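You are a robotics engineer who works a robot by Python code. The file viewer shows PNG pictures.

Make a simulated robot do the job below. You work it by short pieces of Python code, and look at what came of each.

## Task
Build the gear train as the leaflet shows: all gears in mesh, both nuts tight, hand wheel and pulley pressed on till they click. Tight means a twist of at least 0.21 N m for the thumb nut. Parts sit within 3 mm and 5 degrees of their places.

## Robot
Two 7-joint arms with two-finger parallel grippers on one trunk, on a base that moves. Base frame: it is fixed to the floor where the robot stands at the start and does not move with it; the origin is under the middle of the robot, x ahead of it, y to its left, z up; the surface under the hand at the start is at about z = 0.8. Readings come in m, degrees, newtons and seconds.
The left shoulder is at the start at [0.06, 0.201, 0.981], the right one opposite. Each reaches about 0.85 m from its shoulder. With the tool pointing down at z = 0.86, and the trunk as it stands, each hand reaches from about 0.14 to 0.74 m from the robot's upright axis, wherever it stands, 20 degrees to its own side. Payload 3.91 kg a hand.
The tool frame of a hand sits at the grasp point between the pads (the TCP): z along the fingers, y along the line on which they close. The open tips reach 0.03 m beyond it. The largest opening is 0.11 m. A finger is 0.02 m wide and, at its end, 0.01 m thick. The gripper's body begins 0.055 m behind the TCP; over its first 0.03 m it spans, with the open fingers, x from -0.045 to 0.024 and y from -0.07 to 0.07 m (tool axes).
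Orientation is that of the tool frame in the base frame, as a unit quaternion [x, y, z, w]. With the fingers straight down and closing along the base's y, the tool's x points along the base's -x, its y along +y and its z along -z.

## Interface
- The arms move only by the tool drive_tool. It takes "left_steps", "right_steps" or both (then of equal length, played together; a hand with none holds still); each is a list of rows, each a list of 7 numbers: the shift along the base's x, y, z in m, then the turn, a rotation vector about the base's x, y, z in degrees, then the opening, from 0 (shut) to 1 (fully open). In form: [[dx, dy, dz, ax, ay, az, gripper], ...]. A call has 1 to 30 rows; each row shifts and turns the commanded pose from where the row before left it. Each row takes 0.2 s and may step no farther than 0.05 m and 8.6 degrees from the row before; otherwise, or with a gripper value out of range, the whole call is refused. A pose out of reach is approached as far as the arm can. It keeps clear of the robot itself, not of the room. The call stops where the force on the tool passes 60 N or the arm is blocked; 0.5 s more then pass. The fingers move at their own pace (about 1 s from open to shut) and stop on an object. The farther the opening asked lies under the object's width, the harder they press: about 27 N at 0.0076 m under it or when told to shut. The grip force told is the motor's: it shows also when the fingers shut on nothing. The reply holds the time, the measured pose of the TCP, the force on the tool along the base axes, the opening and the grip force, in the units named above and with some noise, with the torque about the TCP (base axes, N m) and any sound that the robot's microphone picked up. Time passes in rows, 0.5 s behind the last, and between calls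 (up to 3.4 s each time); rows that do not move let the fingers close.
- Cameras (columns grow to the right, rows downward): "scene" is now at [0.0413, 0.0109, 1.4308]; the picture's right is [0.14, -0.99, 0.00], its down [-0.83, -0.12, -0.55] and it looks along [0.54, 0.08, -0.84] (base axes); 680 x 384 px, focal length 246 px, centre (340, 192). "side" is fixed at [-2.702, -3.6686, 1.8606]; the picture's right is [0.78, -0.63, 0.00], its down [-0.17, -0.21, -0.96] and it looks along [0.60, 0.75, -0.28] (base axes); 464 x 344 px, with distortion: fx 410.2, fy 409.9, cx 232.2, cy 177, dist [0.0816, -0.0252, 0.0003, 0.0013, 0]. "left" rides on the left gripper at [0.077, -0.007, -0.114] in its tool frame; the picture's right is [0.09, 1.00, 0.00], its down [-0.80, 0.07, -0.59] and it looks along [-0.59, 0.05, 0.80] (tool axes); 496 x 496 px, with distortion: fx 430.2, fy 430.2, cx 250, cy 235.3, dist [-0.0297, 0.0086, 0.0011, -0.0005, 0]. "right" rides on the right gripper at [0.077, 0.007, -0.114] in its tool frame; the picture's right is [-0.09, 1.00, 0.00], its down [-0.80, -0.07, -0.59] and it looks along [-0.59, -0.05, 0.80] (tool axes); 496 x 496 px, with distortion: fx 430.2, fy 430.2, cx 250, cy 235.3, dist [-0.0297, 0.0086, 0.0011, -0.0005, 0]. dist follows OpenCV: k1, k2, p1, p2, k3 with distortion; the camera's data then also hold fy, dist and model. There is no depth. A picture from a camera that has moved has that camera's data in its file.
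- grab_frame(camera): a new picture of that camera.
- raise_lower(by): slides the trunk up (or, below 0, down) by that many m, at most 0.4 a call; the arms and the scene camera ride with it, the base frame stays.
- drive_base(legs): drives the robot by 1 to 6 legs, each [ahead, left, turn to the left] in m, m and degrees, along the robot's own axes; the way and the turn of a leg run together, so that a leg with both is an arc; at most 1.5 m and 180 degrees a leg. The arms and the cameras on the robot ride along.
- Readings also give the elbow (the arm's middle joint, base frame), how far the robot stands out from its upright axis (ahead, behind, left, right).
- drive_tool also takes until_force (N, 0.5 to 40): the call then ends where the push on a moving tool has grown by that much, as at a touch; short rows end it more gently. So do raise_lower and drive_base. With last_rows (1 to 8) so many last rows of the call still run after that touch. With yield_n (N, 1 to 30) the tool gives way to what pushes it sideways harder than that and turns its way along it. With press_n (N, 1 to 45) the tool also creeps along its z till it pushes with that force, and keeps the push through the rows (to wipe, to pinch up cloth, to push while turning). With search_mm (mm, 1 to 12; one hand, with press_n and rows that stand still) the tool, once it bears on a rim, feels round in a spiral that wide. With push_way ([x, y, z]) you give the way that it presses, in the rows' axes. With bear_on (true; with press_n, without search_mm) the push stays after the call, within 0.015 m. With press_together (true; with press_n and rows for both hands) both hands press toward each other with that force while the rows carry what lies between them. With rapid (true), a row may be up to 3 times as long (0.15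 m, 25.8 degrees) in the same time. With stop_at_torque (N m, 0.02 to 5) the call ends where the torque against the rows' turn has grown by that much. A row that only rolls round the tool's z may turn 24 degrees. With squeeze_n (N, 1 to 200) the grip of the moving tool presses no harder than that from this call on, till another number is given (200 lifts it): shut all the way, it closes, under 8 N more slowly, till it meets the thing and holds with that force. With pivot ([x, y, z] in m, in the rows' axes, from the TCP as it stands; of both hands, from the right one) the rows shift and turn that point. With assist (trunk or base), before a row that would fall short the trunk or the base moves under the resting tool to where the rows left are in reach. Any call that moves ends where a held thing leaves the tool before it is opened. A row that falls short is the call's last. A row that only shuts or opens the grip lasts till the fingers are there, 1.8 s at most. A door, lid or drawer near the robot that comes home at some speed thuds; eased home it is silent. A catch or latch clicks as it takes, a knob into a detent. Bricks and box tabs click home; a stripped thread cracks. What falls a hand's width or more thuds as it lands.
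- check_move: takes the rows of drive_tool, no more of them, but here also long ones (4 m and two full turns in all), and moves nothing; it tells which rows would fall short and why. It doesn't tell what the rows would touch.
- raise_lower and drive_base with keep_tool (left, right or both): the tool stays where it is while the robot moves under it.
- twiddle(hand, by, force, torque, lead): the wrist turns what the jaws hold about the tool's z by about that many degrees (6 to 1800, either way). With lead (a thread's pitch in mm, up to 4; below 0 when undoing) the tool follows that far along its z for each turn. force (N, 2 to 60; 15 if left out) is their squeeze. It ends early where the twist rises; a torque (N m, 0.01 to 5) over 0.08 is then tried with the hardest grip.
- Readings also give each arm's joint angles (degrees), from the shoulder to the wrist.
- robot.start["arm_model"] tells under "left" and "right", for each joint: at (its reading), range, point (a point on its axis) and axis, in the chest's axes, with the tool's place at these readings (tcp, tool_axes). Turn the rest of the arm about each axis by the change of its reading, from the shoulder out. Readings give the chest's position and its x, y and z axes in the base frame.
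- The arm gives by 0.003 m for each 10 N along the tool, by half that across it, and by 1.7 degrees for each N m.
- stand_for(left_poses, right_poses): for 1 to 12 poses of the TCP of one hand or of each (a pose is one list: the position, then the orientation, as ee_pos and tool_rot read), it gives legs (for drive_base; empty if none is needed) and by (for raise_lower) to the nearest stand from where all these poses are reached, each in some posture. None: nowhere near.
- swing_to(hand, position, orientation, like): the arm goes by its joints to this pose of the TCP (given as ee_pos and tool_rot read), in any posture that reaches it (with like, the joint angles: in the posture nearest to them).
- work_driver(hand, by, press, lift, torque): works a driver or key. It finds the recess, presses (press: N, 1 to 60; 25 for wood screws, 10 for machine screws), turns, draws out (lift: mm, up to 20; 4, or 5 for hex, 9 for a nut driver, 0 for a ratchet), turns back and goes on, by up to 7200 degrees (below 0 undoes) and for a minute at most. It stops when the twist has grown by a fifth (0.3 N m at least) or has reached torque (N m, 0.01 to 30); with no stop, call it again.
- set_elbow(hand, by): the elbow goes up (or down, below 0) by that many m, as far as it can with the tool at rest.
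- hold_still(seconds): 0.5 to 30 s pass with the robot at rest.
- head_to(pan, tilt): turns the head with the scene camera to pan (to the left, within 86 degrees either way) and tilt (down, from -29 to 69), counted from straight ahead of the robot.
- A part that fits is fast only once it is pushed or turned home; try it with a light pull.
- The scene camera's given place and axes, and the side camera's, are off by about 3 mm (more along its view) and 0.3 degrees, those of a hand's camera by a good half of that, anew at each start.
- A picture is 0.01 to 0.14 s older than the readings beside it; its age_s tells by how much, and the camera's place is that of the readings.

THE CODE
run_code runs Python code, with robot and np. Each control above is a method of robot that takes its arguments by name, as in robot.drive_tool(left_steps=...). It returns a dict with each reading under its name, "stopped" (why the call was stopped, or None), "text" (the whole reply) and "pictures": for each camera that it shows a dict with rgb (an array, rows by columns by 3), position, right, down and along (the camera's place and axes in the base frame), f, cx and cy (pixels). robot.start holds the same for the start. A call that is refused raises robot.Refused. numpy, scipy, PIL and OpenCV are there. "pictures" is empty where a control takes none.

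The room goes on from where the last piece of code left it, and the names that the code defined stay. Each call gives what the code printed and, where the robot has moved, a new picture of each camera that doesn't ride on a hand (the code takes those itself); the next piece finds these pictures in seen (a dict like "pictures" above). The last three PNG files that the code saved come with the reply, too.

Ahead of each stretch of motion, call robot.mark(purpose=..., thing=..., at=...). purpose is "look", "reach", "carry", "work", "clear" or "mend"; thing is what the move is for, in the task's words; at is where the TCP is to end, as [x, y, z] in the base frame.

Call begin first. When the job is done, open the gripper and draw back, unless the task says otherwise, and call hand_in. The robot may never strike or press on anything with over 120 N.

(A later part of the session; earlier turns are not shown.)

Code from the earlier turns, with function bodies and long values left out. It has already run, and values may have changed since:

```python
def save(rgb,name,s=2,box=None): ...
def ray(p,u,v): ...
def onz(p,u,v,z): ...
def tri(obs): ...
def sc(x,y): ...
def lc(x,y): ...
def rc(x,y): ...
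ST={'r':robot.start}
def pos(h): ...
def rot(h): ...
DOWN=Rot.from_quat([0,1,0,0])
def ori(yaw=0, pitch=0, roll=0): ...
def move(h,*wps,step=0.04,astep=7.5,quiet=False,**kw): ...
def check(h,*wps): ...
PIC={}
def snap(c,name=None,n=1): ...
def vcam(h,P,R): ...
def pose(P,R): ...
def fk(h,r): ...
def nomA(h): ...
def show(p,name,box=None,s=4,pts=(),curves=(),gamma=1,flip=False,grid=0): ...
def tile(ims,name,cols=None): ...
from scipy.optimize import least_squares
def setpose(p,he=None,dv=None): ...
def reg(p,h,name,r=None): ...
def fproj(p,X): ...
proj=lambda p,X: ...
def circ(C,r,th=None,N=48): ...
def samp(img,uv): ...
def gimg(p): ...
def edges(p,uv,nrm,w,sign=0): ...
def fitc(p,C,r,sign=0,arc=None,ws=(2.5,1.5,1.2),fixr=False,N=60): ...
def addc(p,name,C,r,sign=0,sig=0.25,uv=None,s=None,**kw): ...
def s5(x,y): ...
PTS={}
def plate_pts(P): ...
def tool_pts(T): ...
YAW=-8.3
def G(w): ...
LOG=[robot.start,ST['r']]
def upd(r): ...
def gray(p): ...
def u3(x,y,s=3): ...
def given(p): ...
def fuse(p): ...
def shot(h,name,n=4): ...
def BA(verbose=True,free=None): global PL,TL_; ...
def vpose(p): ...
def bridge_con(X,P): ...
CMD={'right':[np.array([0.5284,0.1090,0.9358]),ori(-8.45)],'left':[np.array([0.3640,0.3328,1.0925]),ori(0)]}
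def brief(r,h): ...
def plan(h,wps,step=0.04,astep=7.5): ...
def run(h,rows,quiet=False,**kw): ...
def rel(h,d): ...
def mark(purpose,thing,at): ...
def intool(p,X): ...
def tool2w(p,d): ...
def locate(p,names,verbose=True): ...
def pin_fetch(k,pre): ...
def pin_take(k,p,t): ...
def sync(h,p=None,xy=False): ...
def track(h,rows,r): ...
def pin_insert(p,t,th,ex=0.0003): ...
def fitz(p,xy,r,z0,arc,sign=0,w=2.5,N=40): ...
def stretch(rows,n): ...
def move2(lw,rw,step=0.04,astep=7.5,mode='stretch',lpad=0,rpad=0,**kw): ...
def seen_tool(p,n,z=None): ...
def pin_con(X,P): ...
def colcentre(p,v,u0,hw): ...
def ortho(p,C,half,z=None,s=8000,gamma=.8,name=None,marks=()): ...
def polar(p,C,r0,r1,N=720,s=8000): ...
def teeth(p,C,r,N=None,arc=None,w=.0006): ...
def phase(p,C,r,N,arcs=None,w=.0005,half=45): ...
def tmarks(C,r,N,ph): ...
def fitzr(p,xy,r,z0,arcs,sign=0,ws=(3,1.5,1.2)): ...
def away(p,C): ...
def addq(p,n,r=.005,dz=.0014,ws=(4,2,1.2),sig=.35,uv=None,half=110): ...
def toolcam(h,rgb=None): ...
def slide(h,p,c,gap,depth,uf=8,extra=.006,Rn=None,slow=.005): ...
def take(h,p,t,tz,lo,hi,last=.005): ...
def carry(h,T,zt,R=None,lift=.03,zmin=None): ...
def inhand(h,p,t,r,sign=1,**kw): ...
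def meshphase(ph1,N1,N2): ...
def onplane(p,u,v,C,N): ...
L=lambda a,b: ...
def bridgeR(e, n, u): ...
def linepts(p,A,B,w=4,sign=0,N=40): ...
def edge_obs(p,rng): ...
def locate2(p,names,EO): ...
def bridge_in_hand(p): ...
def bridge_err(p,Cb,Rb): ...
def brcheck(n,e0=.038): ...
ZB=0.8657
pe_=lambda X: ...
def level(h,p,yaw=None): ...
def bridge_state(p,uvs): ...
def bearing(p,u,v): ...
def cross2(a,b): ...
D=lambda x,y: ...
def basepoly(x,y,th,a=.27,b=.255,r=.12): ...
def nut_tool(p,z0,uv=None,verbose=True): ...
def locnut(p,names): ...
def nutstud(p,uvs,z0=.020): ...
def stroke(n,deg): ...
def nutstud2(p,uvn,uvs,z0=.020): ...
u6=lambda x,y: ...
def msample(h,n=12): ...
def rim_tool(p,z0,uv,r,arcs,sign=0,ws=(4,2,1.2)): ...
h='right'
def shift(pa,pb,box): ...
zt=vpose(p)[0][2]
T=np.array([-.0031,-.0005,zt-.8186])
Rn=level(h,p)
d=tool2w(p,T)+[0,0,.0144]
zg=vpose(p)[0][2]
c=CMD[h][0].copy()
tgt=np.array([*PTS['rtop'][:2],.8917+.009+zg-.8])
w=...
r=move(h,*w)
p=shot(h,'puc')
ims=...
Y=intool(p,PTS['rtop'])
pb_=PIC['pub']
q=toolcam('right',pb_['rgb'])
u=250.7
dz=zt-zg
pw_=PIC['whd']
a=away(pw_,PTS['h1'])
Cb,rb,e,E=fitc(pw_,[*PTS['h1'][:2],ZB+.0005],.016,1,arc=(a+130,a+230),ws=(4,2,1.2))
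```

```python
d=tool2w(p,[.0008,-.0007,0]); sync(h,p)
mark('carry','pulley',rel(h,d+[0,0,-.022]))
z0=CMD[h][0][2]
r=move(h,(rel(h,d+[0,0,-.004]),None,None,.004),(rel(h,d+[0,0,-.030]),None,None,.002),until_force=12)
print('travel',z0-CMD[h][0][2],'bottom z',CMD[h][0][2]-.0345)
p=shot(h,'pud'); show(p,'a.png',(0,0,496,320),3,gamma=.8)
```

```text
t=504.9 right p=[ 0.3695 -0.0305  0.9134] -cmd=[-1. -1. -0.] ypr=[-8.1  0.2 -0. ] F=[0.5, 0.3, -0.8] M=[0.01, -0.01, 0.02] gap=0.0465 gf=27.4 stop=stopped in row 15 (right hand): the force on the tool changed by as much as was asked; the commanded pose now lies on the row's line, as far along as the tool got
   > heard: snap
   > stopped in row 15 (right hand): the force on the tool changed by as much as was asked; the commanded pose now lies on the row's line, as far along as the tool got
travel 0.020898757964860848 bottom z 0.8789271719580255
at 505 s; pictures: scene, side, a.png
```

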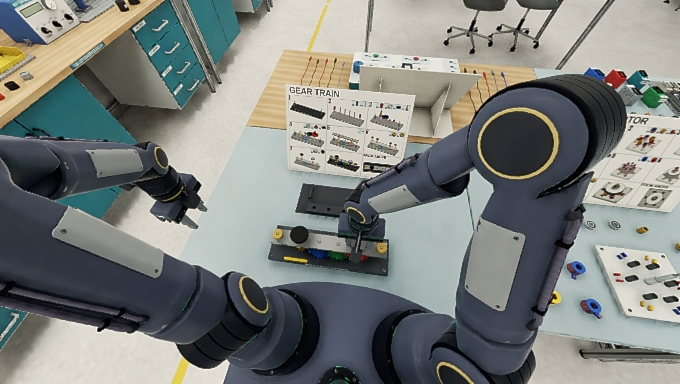

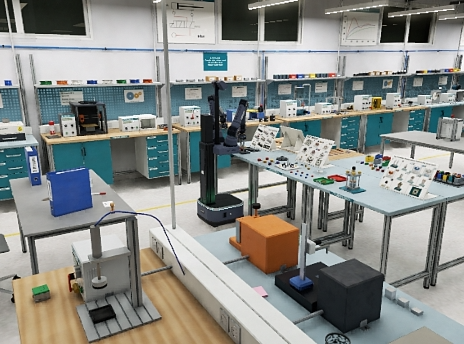

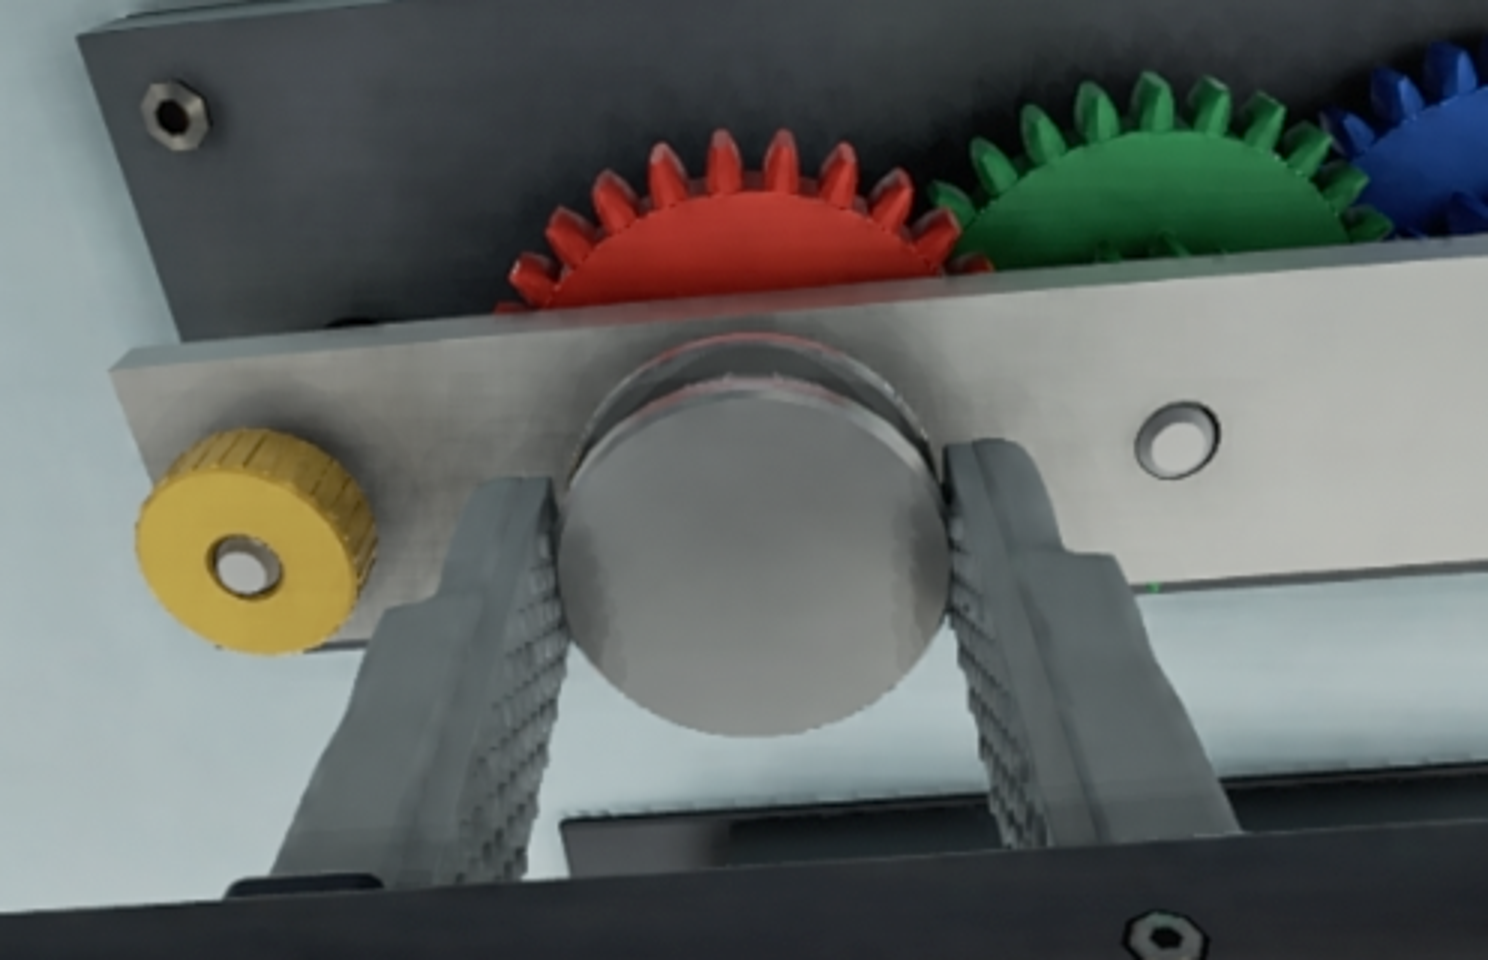

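```python
mark('work','pulley',CMD[h][0]); zr0=pos(h)[2]; pa=p
r=move(h,(rel(h,[0,0,.0024]),None,None,.0012),until_force=4); print('lifted to',round(pos(h)[2]-zr0,4))
pb=shot(h,'pue')
print('red teeth',shift(pa,pb,(205,38,295,75)),'green teeth',shift(pa,pb,(335,20,425,50)),'nut',shift(pa,pb,(60,165,105,210)),'pulley',shift(pa,pb,(215,225,290,255)))
tile([show(q,None,(160,20,400,130),3,gamma=.7,grid=20) for q in (pa,pb)],'a.png')
```

```text
t=505.8 right p=[ 0.3697 -0.0298  0.9135] -cmd=[-0.8 -0.3 -2.3] ypr=[-8.1  0.2 -0. ] F=[0.8, -0.3, -0.9] M=[0.01, -0.02, -0.04] gap=0.0465 gf=26.5 stop=None
lifted to 0.0001
red teeth (array([-0.  ,  0.02], dtype=float32), 0.996) green teeth (array([-0.15,  0.69], dtype=float32), 0.964) nut (array([1.05, 0.47], dtype=float32), 0.914) pulley (array([ 0.01, -0.03], dtype=float32), 0.999)
at 506 s; pictures: scene, side, a.png
```

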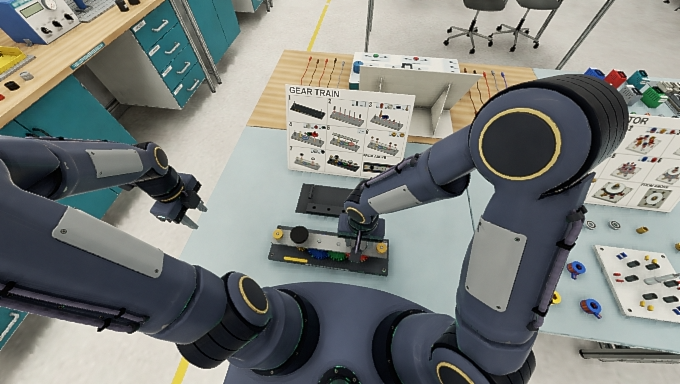

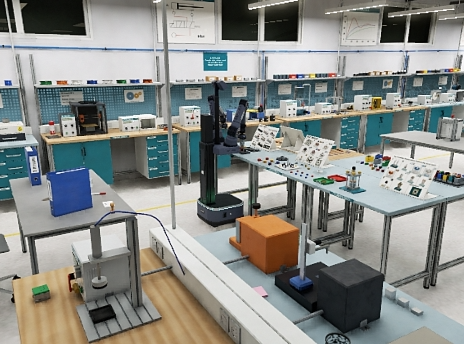

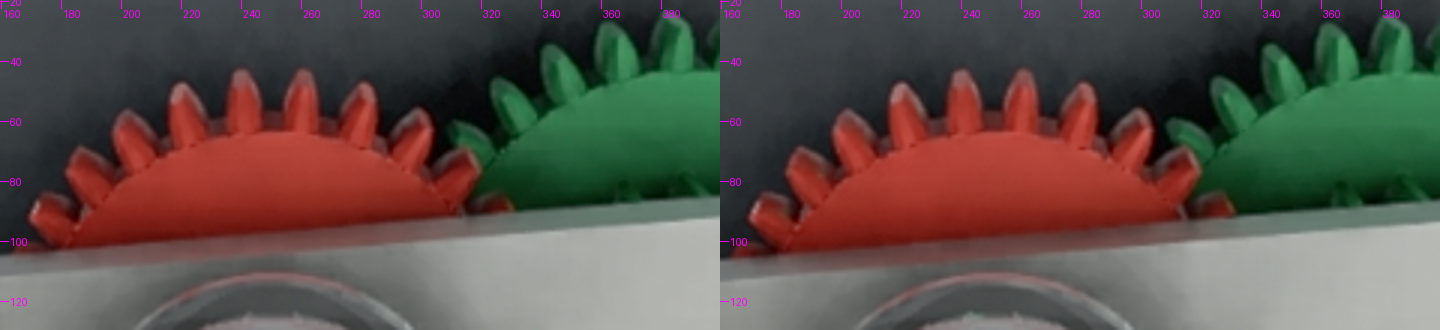

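```python
r=move(h,(rel(h,[0,0,.0024]),None,None,.0012),until_force=4); print('lifted to',round(pos(h)[2]-zr0,4))
pb=shot(h,'puf')
print('red teeth',shift(pa,pb,(205,38,295,75)),'green teeth',shift(pa,pb,(335,20,425,50)),'nut',shift(pa,pb,(60,165,105,210)),'pulley',shift(pa,pb,(215,225,290,255)))
for q_ in (pa,pb):
    addc(q_,'sNR',PTS['sNR'],.0023,1,uv=u3(175,116),ws=(4,2,1.2)); addq(q_,'q3'); locate(q_,['sNR','q3']); print(vpose(q_)[0])
show(pb,'a.png',(0,0,496,320),2.5,gamma=.8)
```

```text
t=506.5 right p=[ 0.3701 -0.0302  0.9163] -cmd=[-0.4 -0.7 -1.9] ypr=[-8.1  0.2 -0. ] F=[-0.7, -0.1, -1.3] M=[0.01, 0.02, -0.02] gap=0.0465 gf=27.6 stop=None
lifted to 0.0029
red teeth (array([0.04, 0.03], dtype=float32), 0.996) green teeth (array([ 0.44, -2.88], dtype=float32), 0.944) nut (array([ 3.23, -4.32], dtype=float32), 0.923) pulley (array([-0.02, -0.09], dtype=float32), 0.988)
pud sNR C=[ 0.3151 -0.1063  0.8218] d=4.66 rms=0.10
pud q3 C=[0.3783 0.0261 0.8676] d=9.84 rms=0.08
loc pud dv [ 0.8  0.  -0.1] [ 0.01 -0.01 -0.01] res [[0.0, -0.0], [-0.0, 0.1]] true-cmd [ 0.5 -0.7 -0.7]
[ 0.371  -0.0302  0.9128]
puf sNR C=[ 0.3152 -0.106   0.8218] d=4.66 rms=0.08
puf q3 C=[0.3786 0.0265 0.8676] d=9.79 rms=0.05
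loc puf dv [ 0.6 -0.3 -0.3] [ 0.   -0.01  0.  ] res [[0.0, 0.0], [-0.1, 0.0]] true-cmd [ 0.4 -0.8 -2. ]
[ 0.3709 -0.0303  0.9162]
at 507 s; pictures: scene, side, a.png
```

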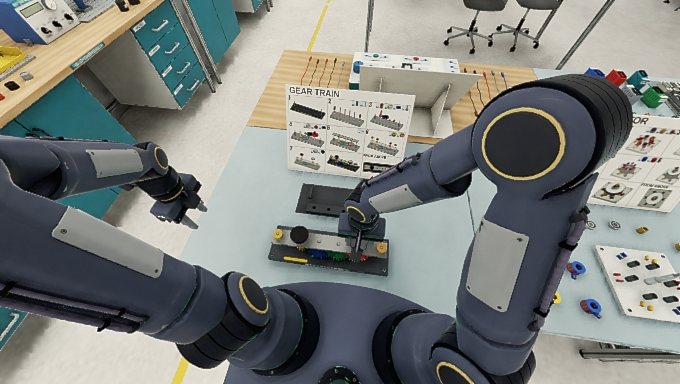

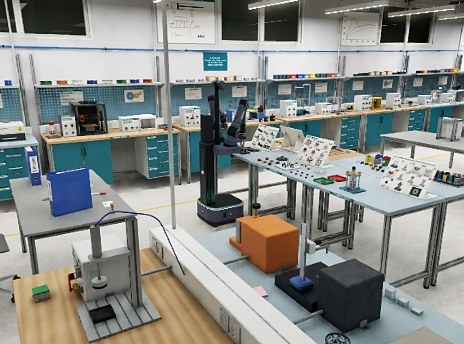

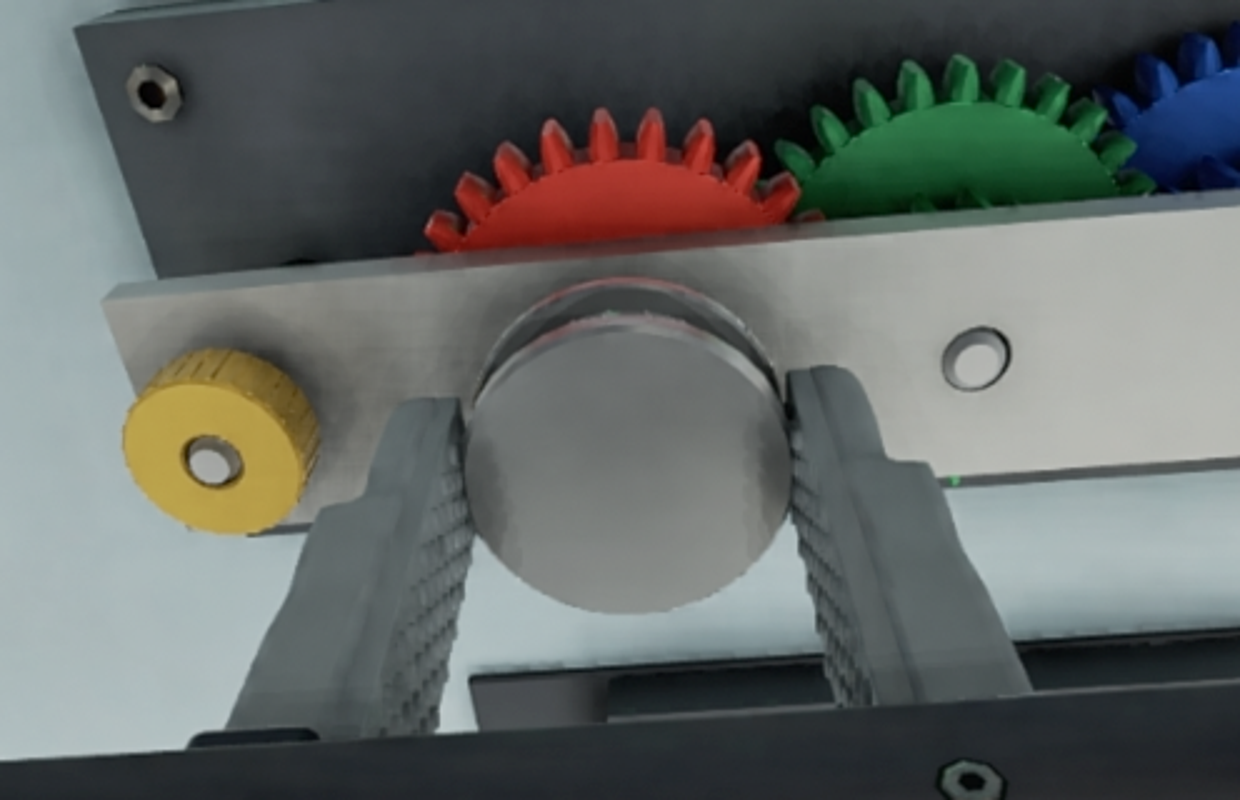

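```python
r=move(h,(rel(h,[0,0,-.010]),None,None,.002),until_force=4); print('back to',round(pos(h)[2]-zr0,4))
pz=shot(h,'pug'); addc(pz,'sNR',PTS['sNR'],.0023,1,uv=u3(175,116),ws=(4,2,1.2)); addq(pz,'q3'); locate(pz,['sNR','q3']); print(vpose(pz)[0])
assert abs(vpose(pz)[0][2]-.9128)<.0012
c=CMD[h][0].copy()
mark('clear','pulley',[c[0],c[1],.95])
r=move(h,(None,None,G(.06)),([c[0],c[1],.95],None,None,.018))
p=shot(h,'puh'); show(p,'a.png',(0,0,496,320),3,gamma=.8)
q=toolcam('right',None)
def view(P,R,X): 
    t=R.inv().apply(np.array(X)-P); return proj(q,t).round()
for P,R in [([.31,-.04,1.02],ori(20,30)),([.31,-.02,1.02],ori(15,30)),([.30,-.06,1.02],ori(25,32))]:
    P=np.array(P); cam=P+R.apply([.077,.007,-.114]); print(P,cam.round(3),[view(P,R,[*PTS[k][:2],.87]) for k in ['stR','h4','h1','stL']]); check(h,(P,R,1.))
```

```text
t=507.8 right p=[ 0.3711 -0.0294  0.9119] -cmd=[ 0.6  0.1 -0. ] ypr=[-8.1  0.2 -0. ] F=[0.0, 0.4, -1.1] M=[0.02, -0.06, -0.01] gap=0.0465 gf=27.1 stop=stopped in row 4 (right hand): the force on the tool changed by as much as was asked; the commanded pose now lies on the row's line, as far along as the tool got
   > stopped in row 4 (right hand): the force on the tool changed by as much as was asked; the commanded pose now lies on the row's line, as far along as the tool got
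back to -0.0015
pug sNR C=[ 0.3161 -0.1064  0.8218] d=4.60 rms=0.07
pug q3 C=[0.3793 0.0256 0.8676] d=9.85 rms=0.06
loc pug dv [-0.3  0.4  0.2] [-0.01  0.    0.02] res [[-0.0, 0.0], [0.1, -0.1]] true-cmd [ 0.2 -0.4  0.7]
[ 0.3707 -0.0299  0.9127]
t=509.3 right p=[ 0.3707 -0.0291  0.9504] -cmd=[0.2 0.4 0.4] ypr=[-8.1  0.2 -0. ] F=[0.3, 0.3, 0.1] M=[-0.03, -0.03, -0.01] gap=0.0602 gf=0.1 stop=None
[ 0.31 -0.04  1.02] [ 0.191 -0.076  1.08 ] [array([115.,   2.]), array([228.,  39.]), array([438., 108.]), array([497., 128.])]
every row is in reach
[ 0.31 -0.02  1.02] [ 0.189 -0.045  1.08 ] [array([85.,  6.]), array([204.,  35.]), array([435.,  92.]), array([503., 110.])]
every row is in reach
[ 0.3  -0.06  1.02] [ 0.183 -0.107  1.076] [array([139.,   8.]), array([244.,  49.]), array([428., 122.]), array([478., 142.])]
every row is in reach
at 509 s; pictures: scene, side, a.png
```

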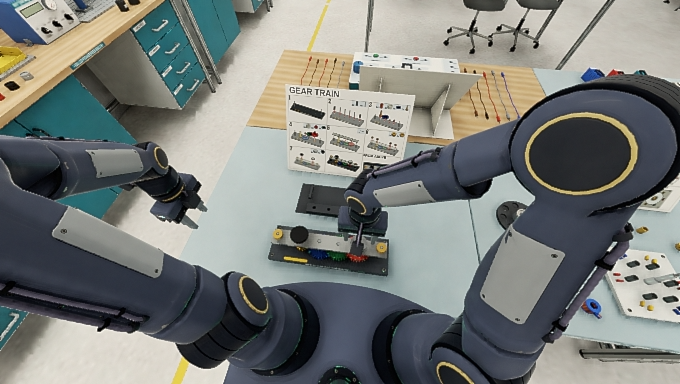

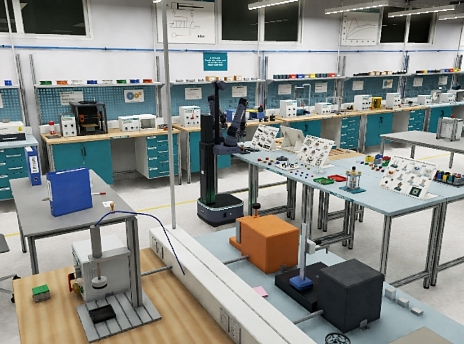

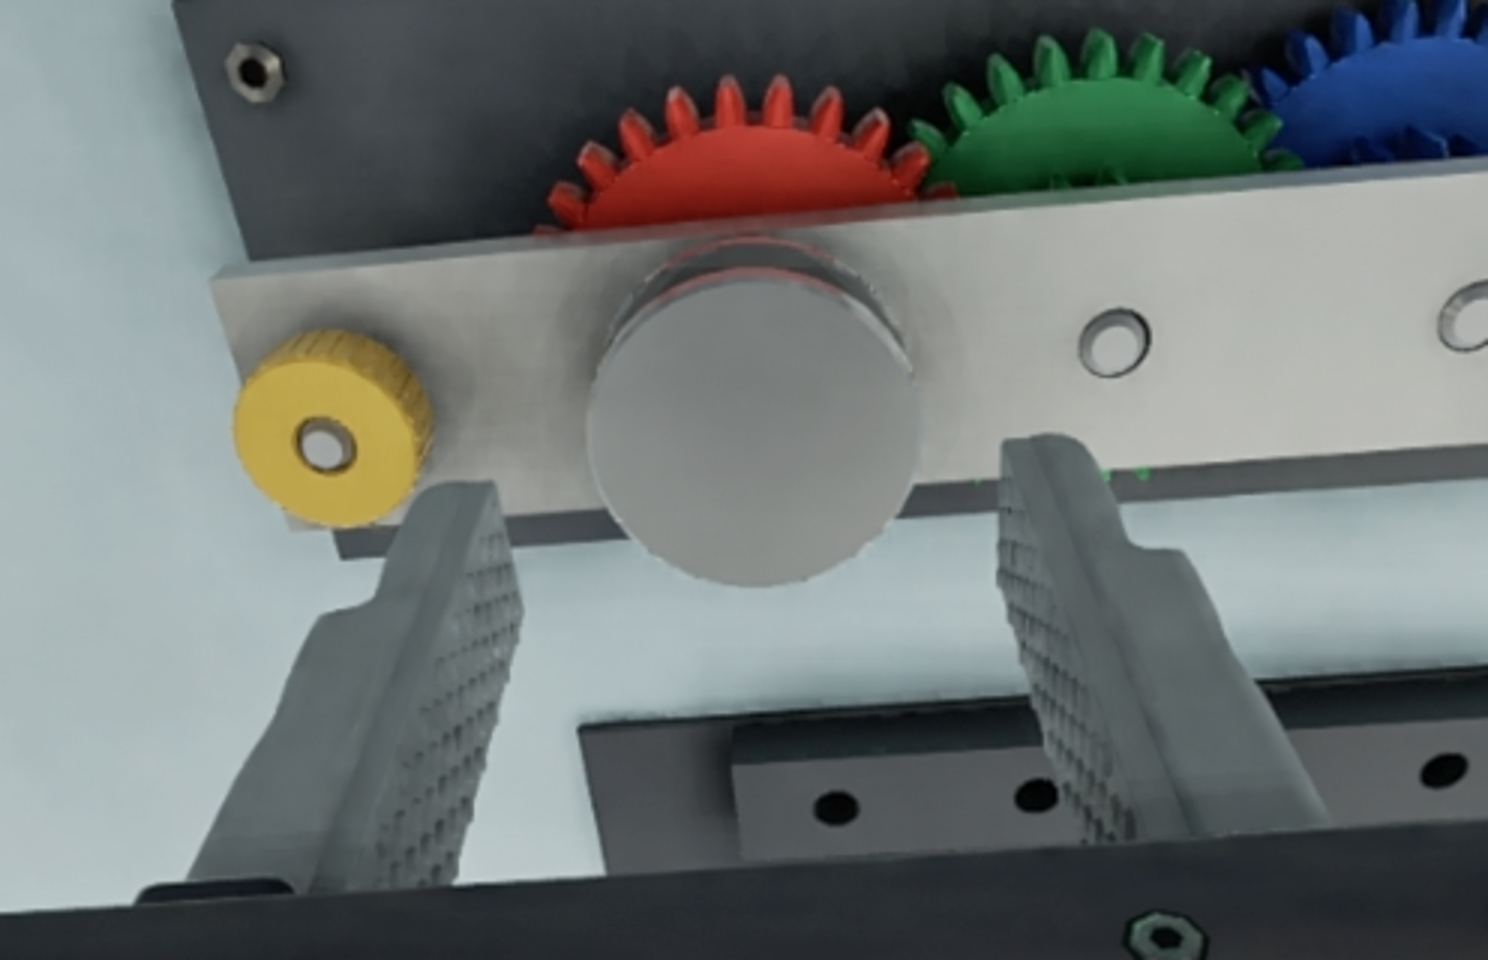

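```python
for P,R in [([.31,-.14,1.02],ori(40,28)),([.30,-.15,1.01],ori(42,32)),([.30,-.12,1.02],ori(38,26)),([.31,-.17,1.0],ori(48,35))]:
    P=np.array(P); cam=P+R.apply([.077,.007,-.114]); print(P,cam.round(3),[view(P,R,[*PTS[k][:2],.87]).tolist() for k in ['stR','h4','h1','stL']]); check(h,(P,R,1.))
print(ST['r']['right_joint angles'],ST['r']['right_elbow'])
```

```text
[ 0.31 -0.14  1.02] [ 0.212 -0.213  1.085] [[252.0, 56.0], [317.0, 106.0], [425.0, 187.0], [453.0, 209.0]]
every row is in reach
[ 0.3  -0.15  1.01] [ 0.202 -0.229  1.066] [[250.0, 67.0], [312.0, 112.0], [413.0, 186.0], [438.0, 205.0]]
right hand would fall short: row 1 (row 1: joint 4 at its end (1 is at the shoulder); short by 0.022 m and 9.0 degrees; the last pose is in reach with the trunk moved by -0.05 m; with assist the robot looks for a place from which the rows are in reach)
[ 0.3  -0.12  1.02] [ 0.202 -0.188  1.089] [[221.0, 63.0], [293.0, 111.0], [414.0, 193.0], [446.0, 215.0]]
every row is in reach
[ 0.31 -0.17  1.  ] [ 0.219 -0.261  1.049] [[270.0, 73.0], [322.0, 119.0], [400.0, 189.0], [420.0, 207.0]]
every row is in reach
[-41.6, 35.7, -1.7, 122.6, -23.8, 37.5, 60.6] [0.2549, -0.1799, 1.4053]
at 509 s; pictures: scene, side
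```

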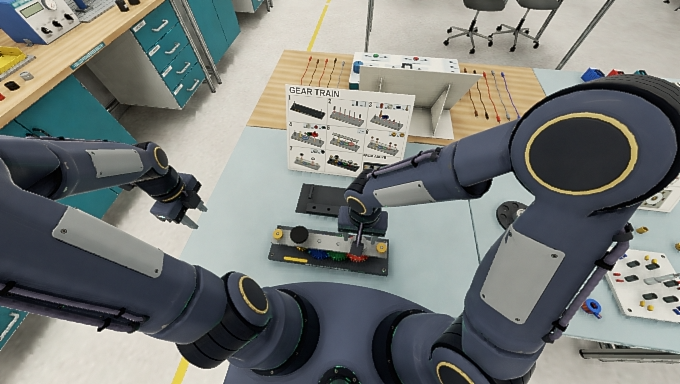

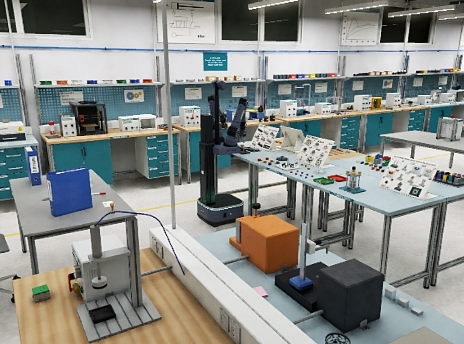

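```python
P=np.array([.325,-.16,1.01]); R=ori(57,33)
v=[view(P,R,[*PTS[k][:2],.87]).tolist() for k in ['stR','h4','h1','stL']]; print(v,(P+R.apply([.077,.007,-.114])).round(3))
w=[(rel(h,[-.003,-.012,.025]),None,G(.08)),(P,R,1.,.02)]
c=robot.check_move(right_steps=plan(h,w,.04,8.2)); print(c['text'])
assert 'every row' in c['text'] and v[2][0]<390
mark('clear','pulley',P)
r=move(h,*w,astep=8.2)
p=shot(h,'fin'); show(p,'a.png',(100,10,460,280),4,gamma=.75)
S=shot('scene','S8'); show(S,'b.png',(255,170,405,290),9)
```

```text
[[257.0, 52.0], [299.0, 110.0], [361.0, 195.0], [376.0, 215.0]] [ 0.25  -0.262  1.064]
every row is in reach
t=511.9 right p=[ 0.3262 -0.1599  1.0111] -cmd=[1.2 0.1 1.1] ypr=[ 57.3 -33.2  -0.3] F=[0.1, 0.0, -0.3] M=[0.03, 0.01, -0.03] gap=0.1098 gf=0.0 stop=None
at 512 s; pictures: scene, side, a.png, b.png
```

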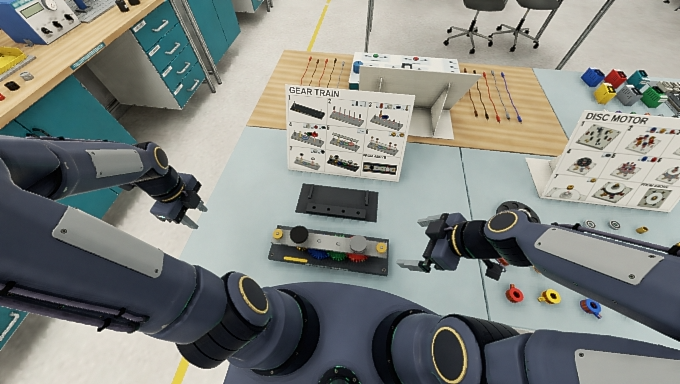

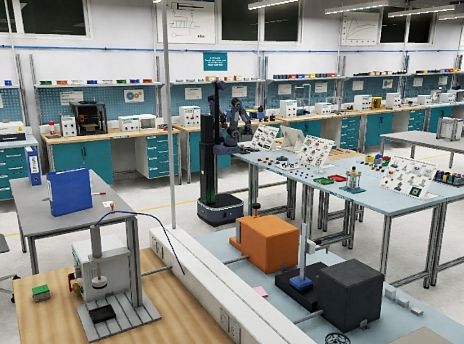

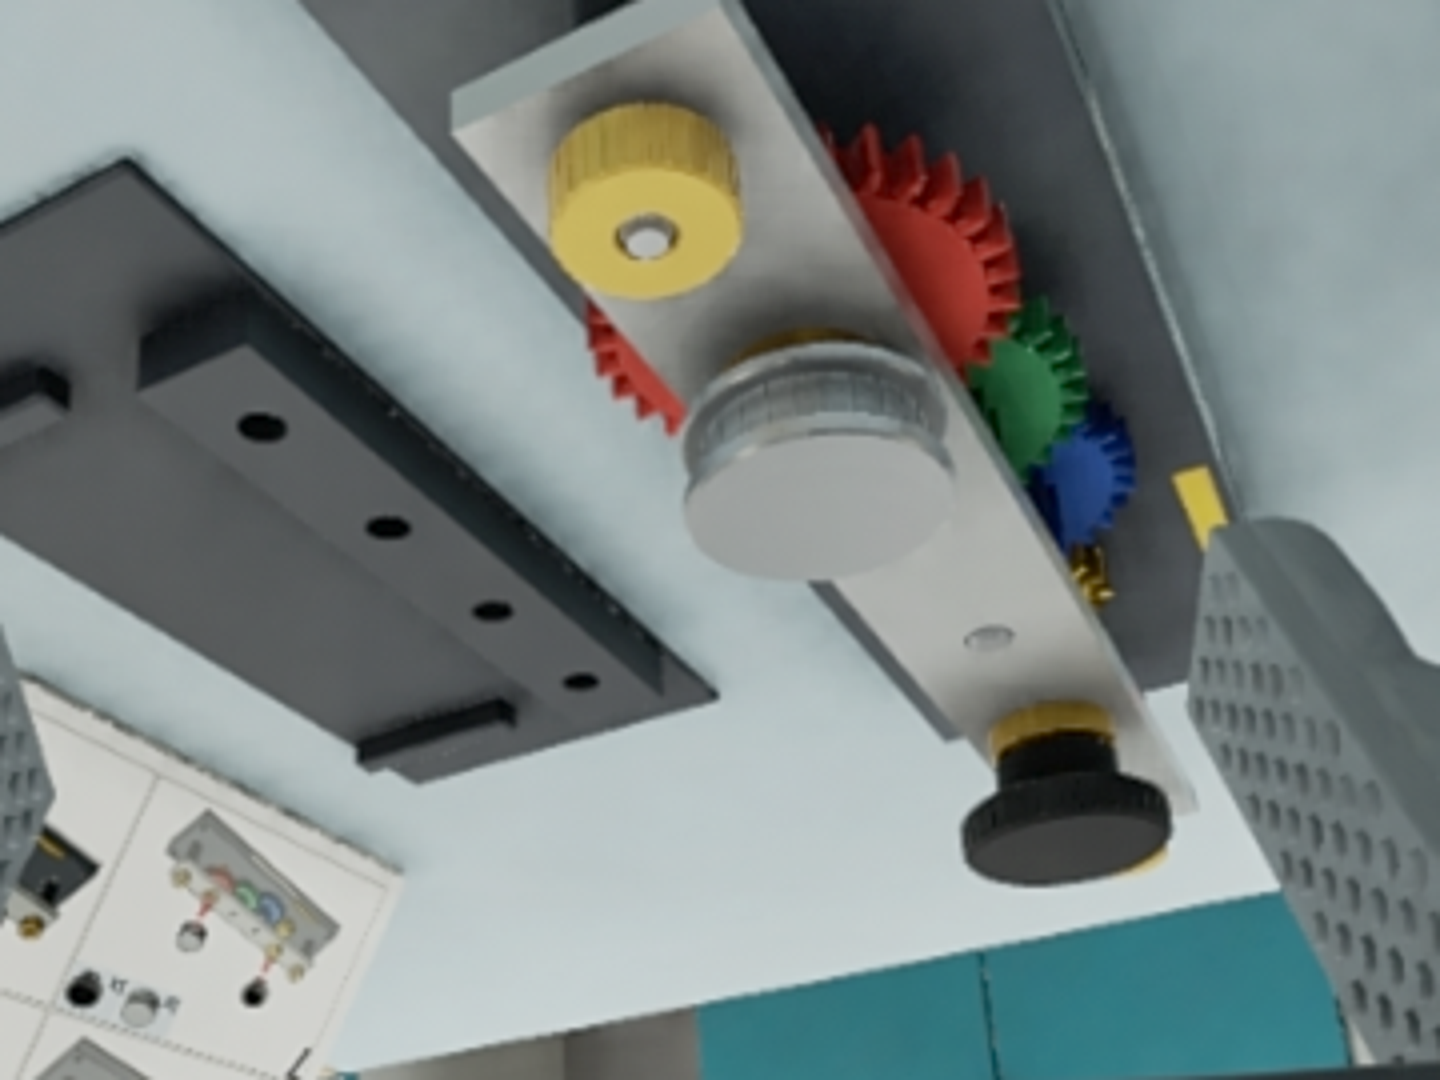

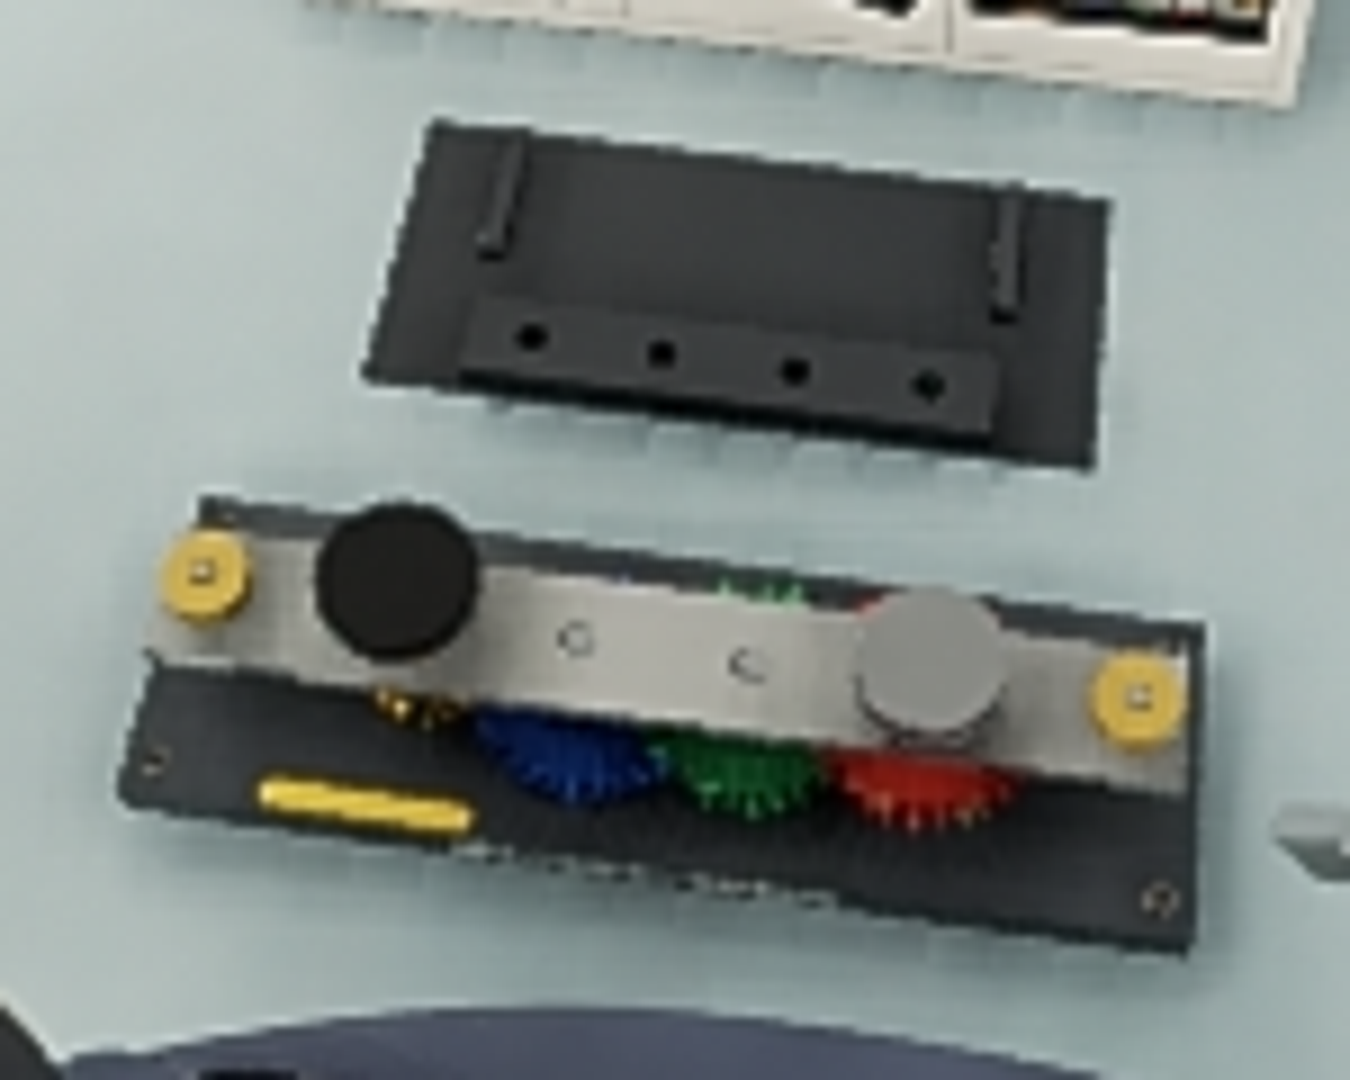

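```python
u4=lambda x,y:(100+(x+.5)/4-.5,10+(y+.5)/4-.5)
for k,uv in [('k4',(262,427)),('k3',(388,527)),('k2',(491,610)),('k1',(580,681))]: addc(p,k,PTS[k],.0055,1,uv=u4(*uv),ws=(2,1.2))
addc(p,'stR',PTS['stR'],.003,-1,uv=u4(647,241),ws=(1.5,1.2),sig=.4)
locate(p,['k1','k2','k3','k4','stR'])
cur=[]
for k in ('h1','h4'):
    a=away(p,PTS[k]); zb=fitz(p,PTS[k][:2],.016,ZB,(a+140,a+220),1); print(k,'bush lower edge z',round(zb,4),'bridge',ZB); cur.append(fproj(p,circ([*PTS[k][:2],ZB],.016,np.radians(np.linspace(a+100,a+260,25)))))
cur+=[fproj(p,circ([*PTS['h1'][:2],.901],.026)),fproj(p,circ([*PTS['h4'][:2],.8957],.0232)),fproj(p,circ([*PTS['stR'][:2],.8835],.014))]
show(p,'a.png',(225,25,405,240),5,curves=cur,gamma=.75)
tile([show(PIC['S6'],None,(380,100,680,340),2.6),show(S,None,(380,100,680,340),2.6)],'b.png')
print([ (l['time'],x) for l in LOG for x in l.get('text','').split('\n') if x.startswith('heard')])
```

```text
fin k4 C=[ 0.5049 -0.0393  0.8196] d=10.53 rms=0.08
fin k3 C=[0.5121 0.0101 0.8196] d=10.00 rms=0.13
fin k2 C=[0.5193 0.0594 0.8196] d=9.84 rms=0.09
fin k1 C=[0.5264 0.1087 0.8197] d=9.27 rms=0.07
fin stR C=[ 0.3607 -0.0935  0.885 ] d=5.90 rms=0.11
loc fin dv [ 0.4 -0.8 -0.2] [ 0.03 -0.06 -0.01] res [[-0.1, 0.1], [0.0, 0.1], [-0.0, 0.0], [0.1, -0.0], [-0.3, -0.4]] true-cmd [ 1.  -0.7  0.4]
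h1 bush lower edge z 0.8675 bridge 0.8657
h4 bush lower edge z 0.868 bridge 0.8657
[(485.3, 'heard: snap'), (504.9, 'heard: snap')]
at 512 s; pictures: a.png, b.png
```

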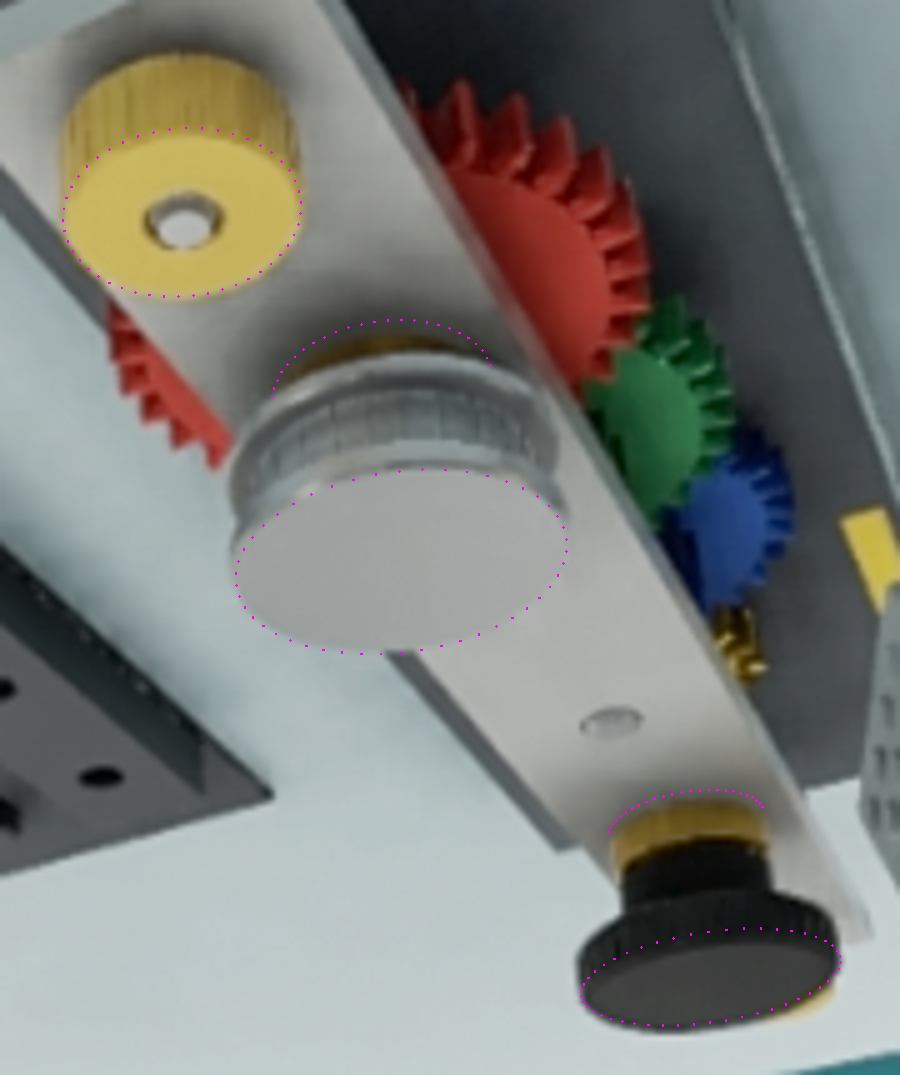

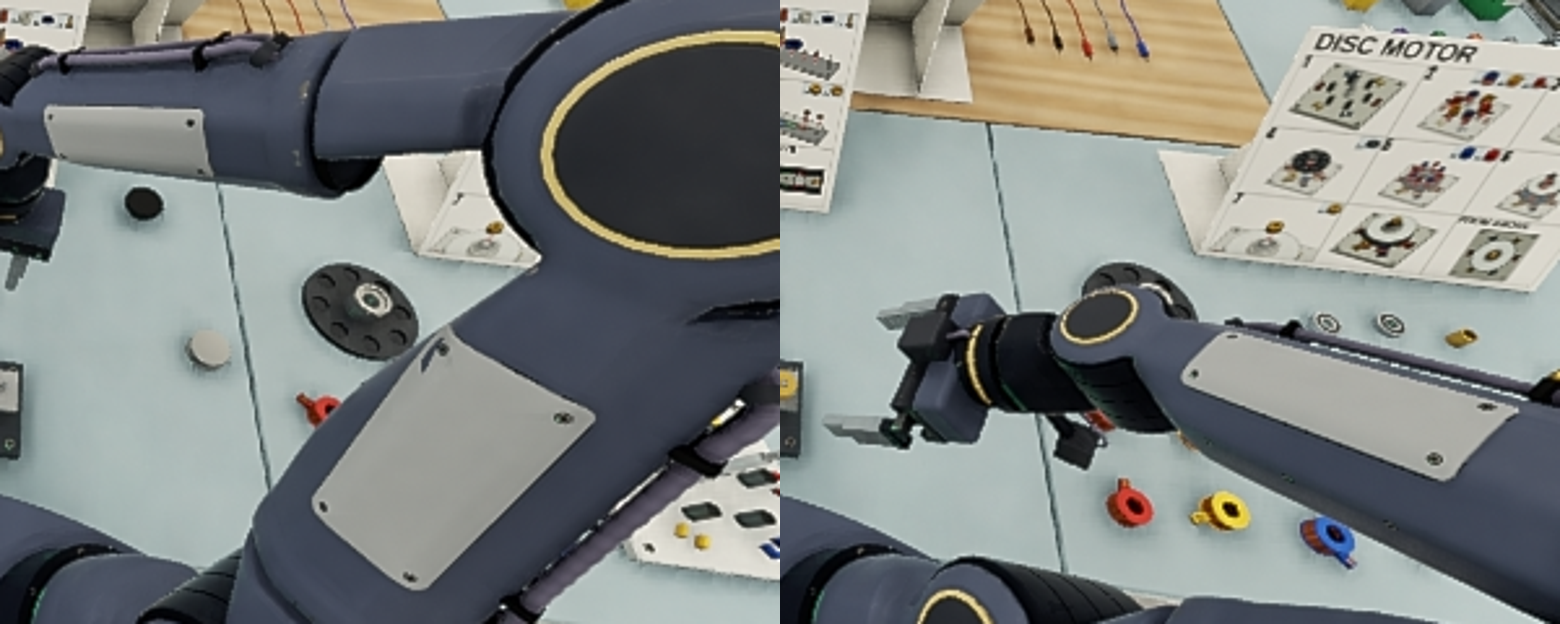

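```python
def joint(pin,views,r0=.0155,z0=.8665):
    x=np.array([*PTS[pin][:2],z0,r0]); obs=[]
    for k in views:
        q_=PIC[k]; a=away(q_,PTS[pin]); C,r_,e,E=fitc(q_,[x[0],x[1],z0],r0,1,arc=(a+135,a+225),ws=(4,2,1.2),fixr=True); obs.append((q_,E)); print(k,pe_(C),round(e,2),len(E))
    f=lambda y:np.concatenate([[np.linalg.norm(onz(q_,*u,y[2])[:2]-y[:2])-y[3] for u in E] for q_,E in obs])*1e3
    s=least_squares(f,x,x_scale=1e-3,loss='cauchy',f_scale=.2); print(pin,'centre',pe_(np.array([*s.x[:2],0])),'z',s.x[2].round(4),'R',s.x[3].round(4),'rms',np.sqrt(np.mean(s.fun**2)).round(2)); return s.x,obs
ims=[]
for pin,views in (('h1',['nut1c','nut1d','nut1e','nut1g','nut1k','whd']),('h4',['nut2c','nut2d','bu2d','puc','top1'])):
    x,obs=joint(pin,views); a=away(p,PTS[pin]); print('  now',round(fitz(p,x[:2],x[3],x[2],(a+140,a+220),1),4))
    for q_,E in obs[:5]:
        c=proj(q_,[*x[:2],x[2]]); ims.append(show(q_,None,(c[0]-50,c[1]-50,c[0]+50,c[1]+30),2.8,curves=[E],gamma=.8))
tile(ims,'a.png',5)
```

```text
nut1c [-0.06 84.77] 0.16 60
nut1d [ 0.39 84.52] 0.16 60
nut1e [ 0.75 83.75] 0.27 49
nut1g [ 0.71 84.4 ] 0.22 44
nut1k [ 1.42 83.22] 0.29 39
whd [-0.65 84.44] 0.18 55
h1 centre [ 0.21 84.22] z 0.8691 R 0.017 rms 0.31
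  now 0.868
nut2c [  1.1  -83.45] 0.09 54
nut2d [  1.5  -85.08] 0.22 32
bu2d [  0.04 -83.13] 0.14 43
puc [  0.72 -83.82] 0.15 59
top1 [  0.59 -83.73] 0.17 60
h4 centre [  0.72 -83.75] z 0.8686 R 0.0161 rms 0.48
  now 0.8674
at 512 s; pictures: a.png
```

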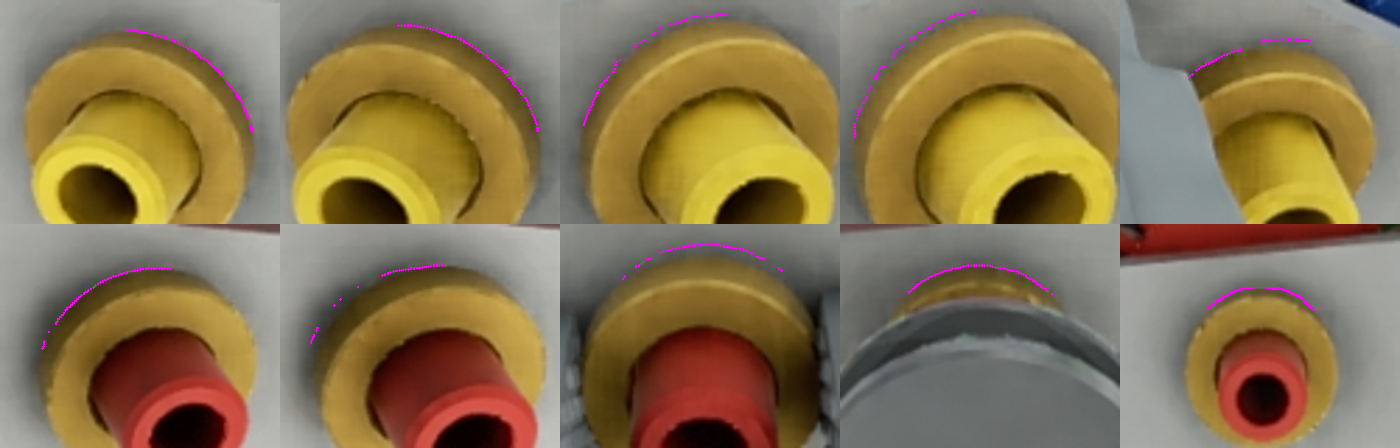

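Request:
hand_in()

```text
Handed in.
```

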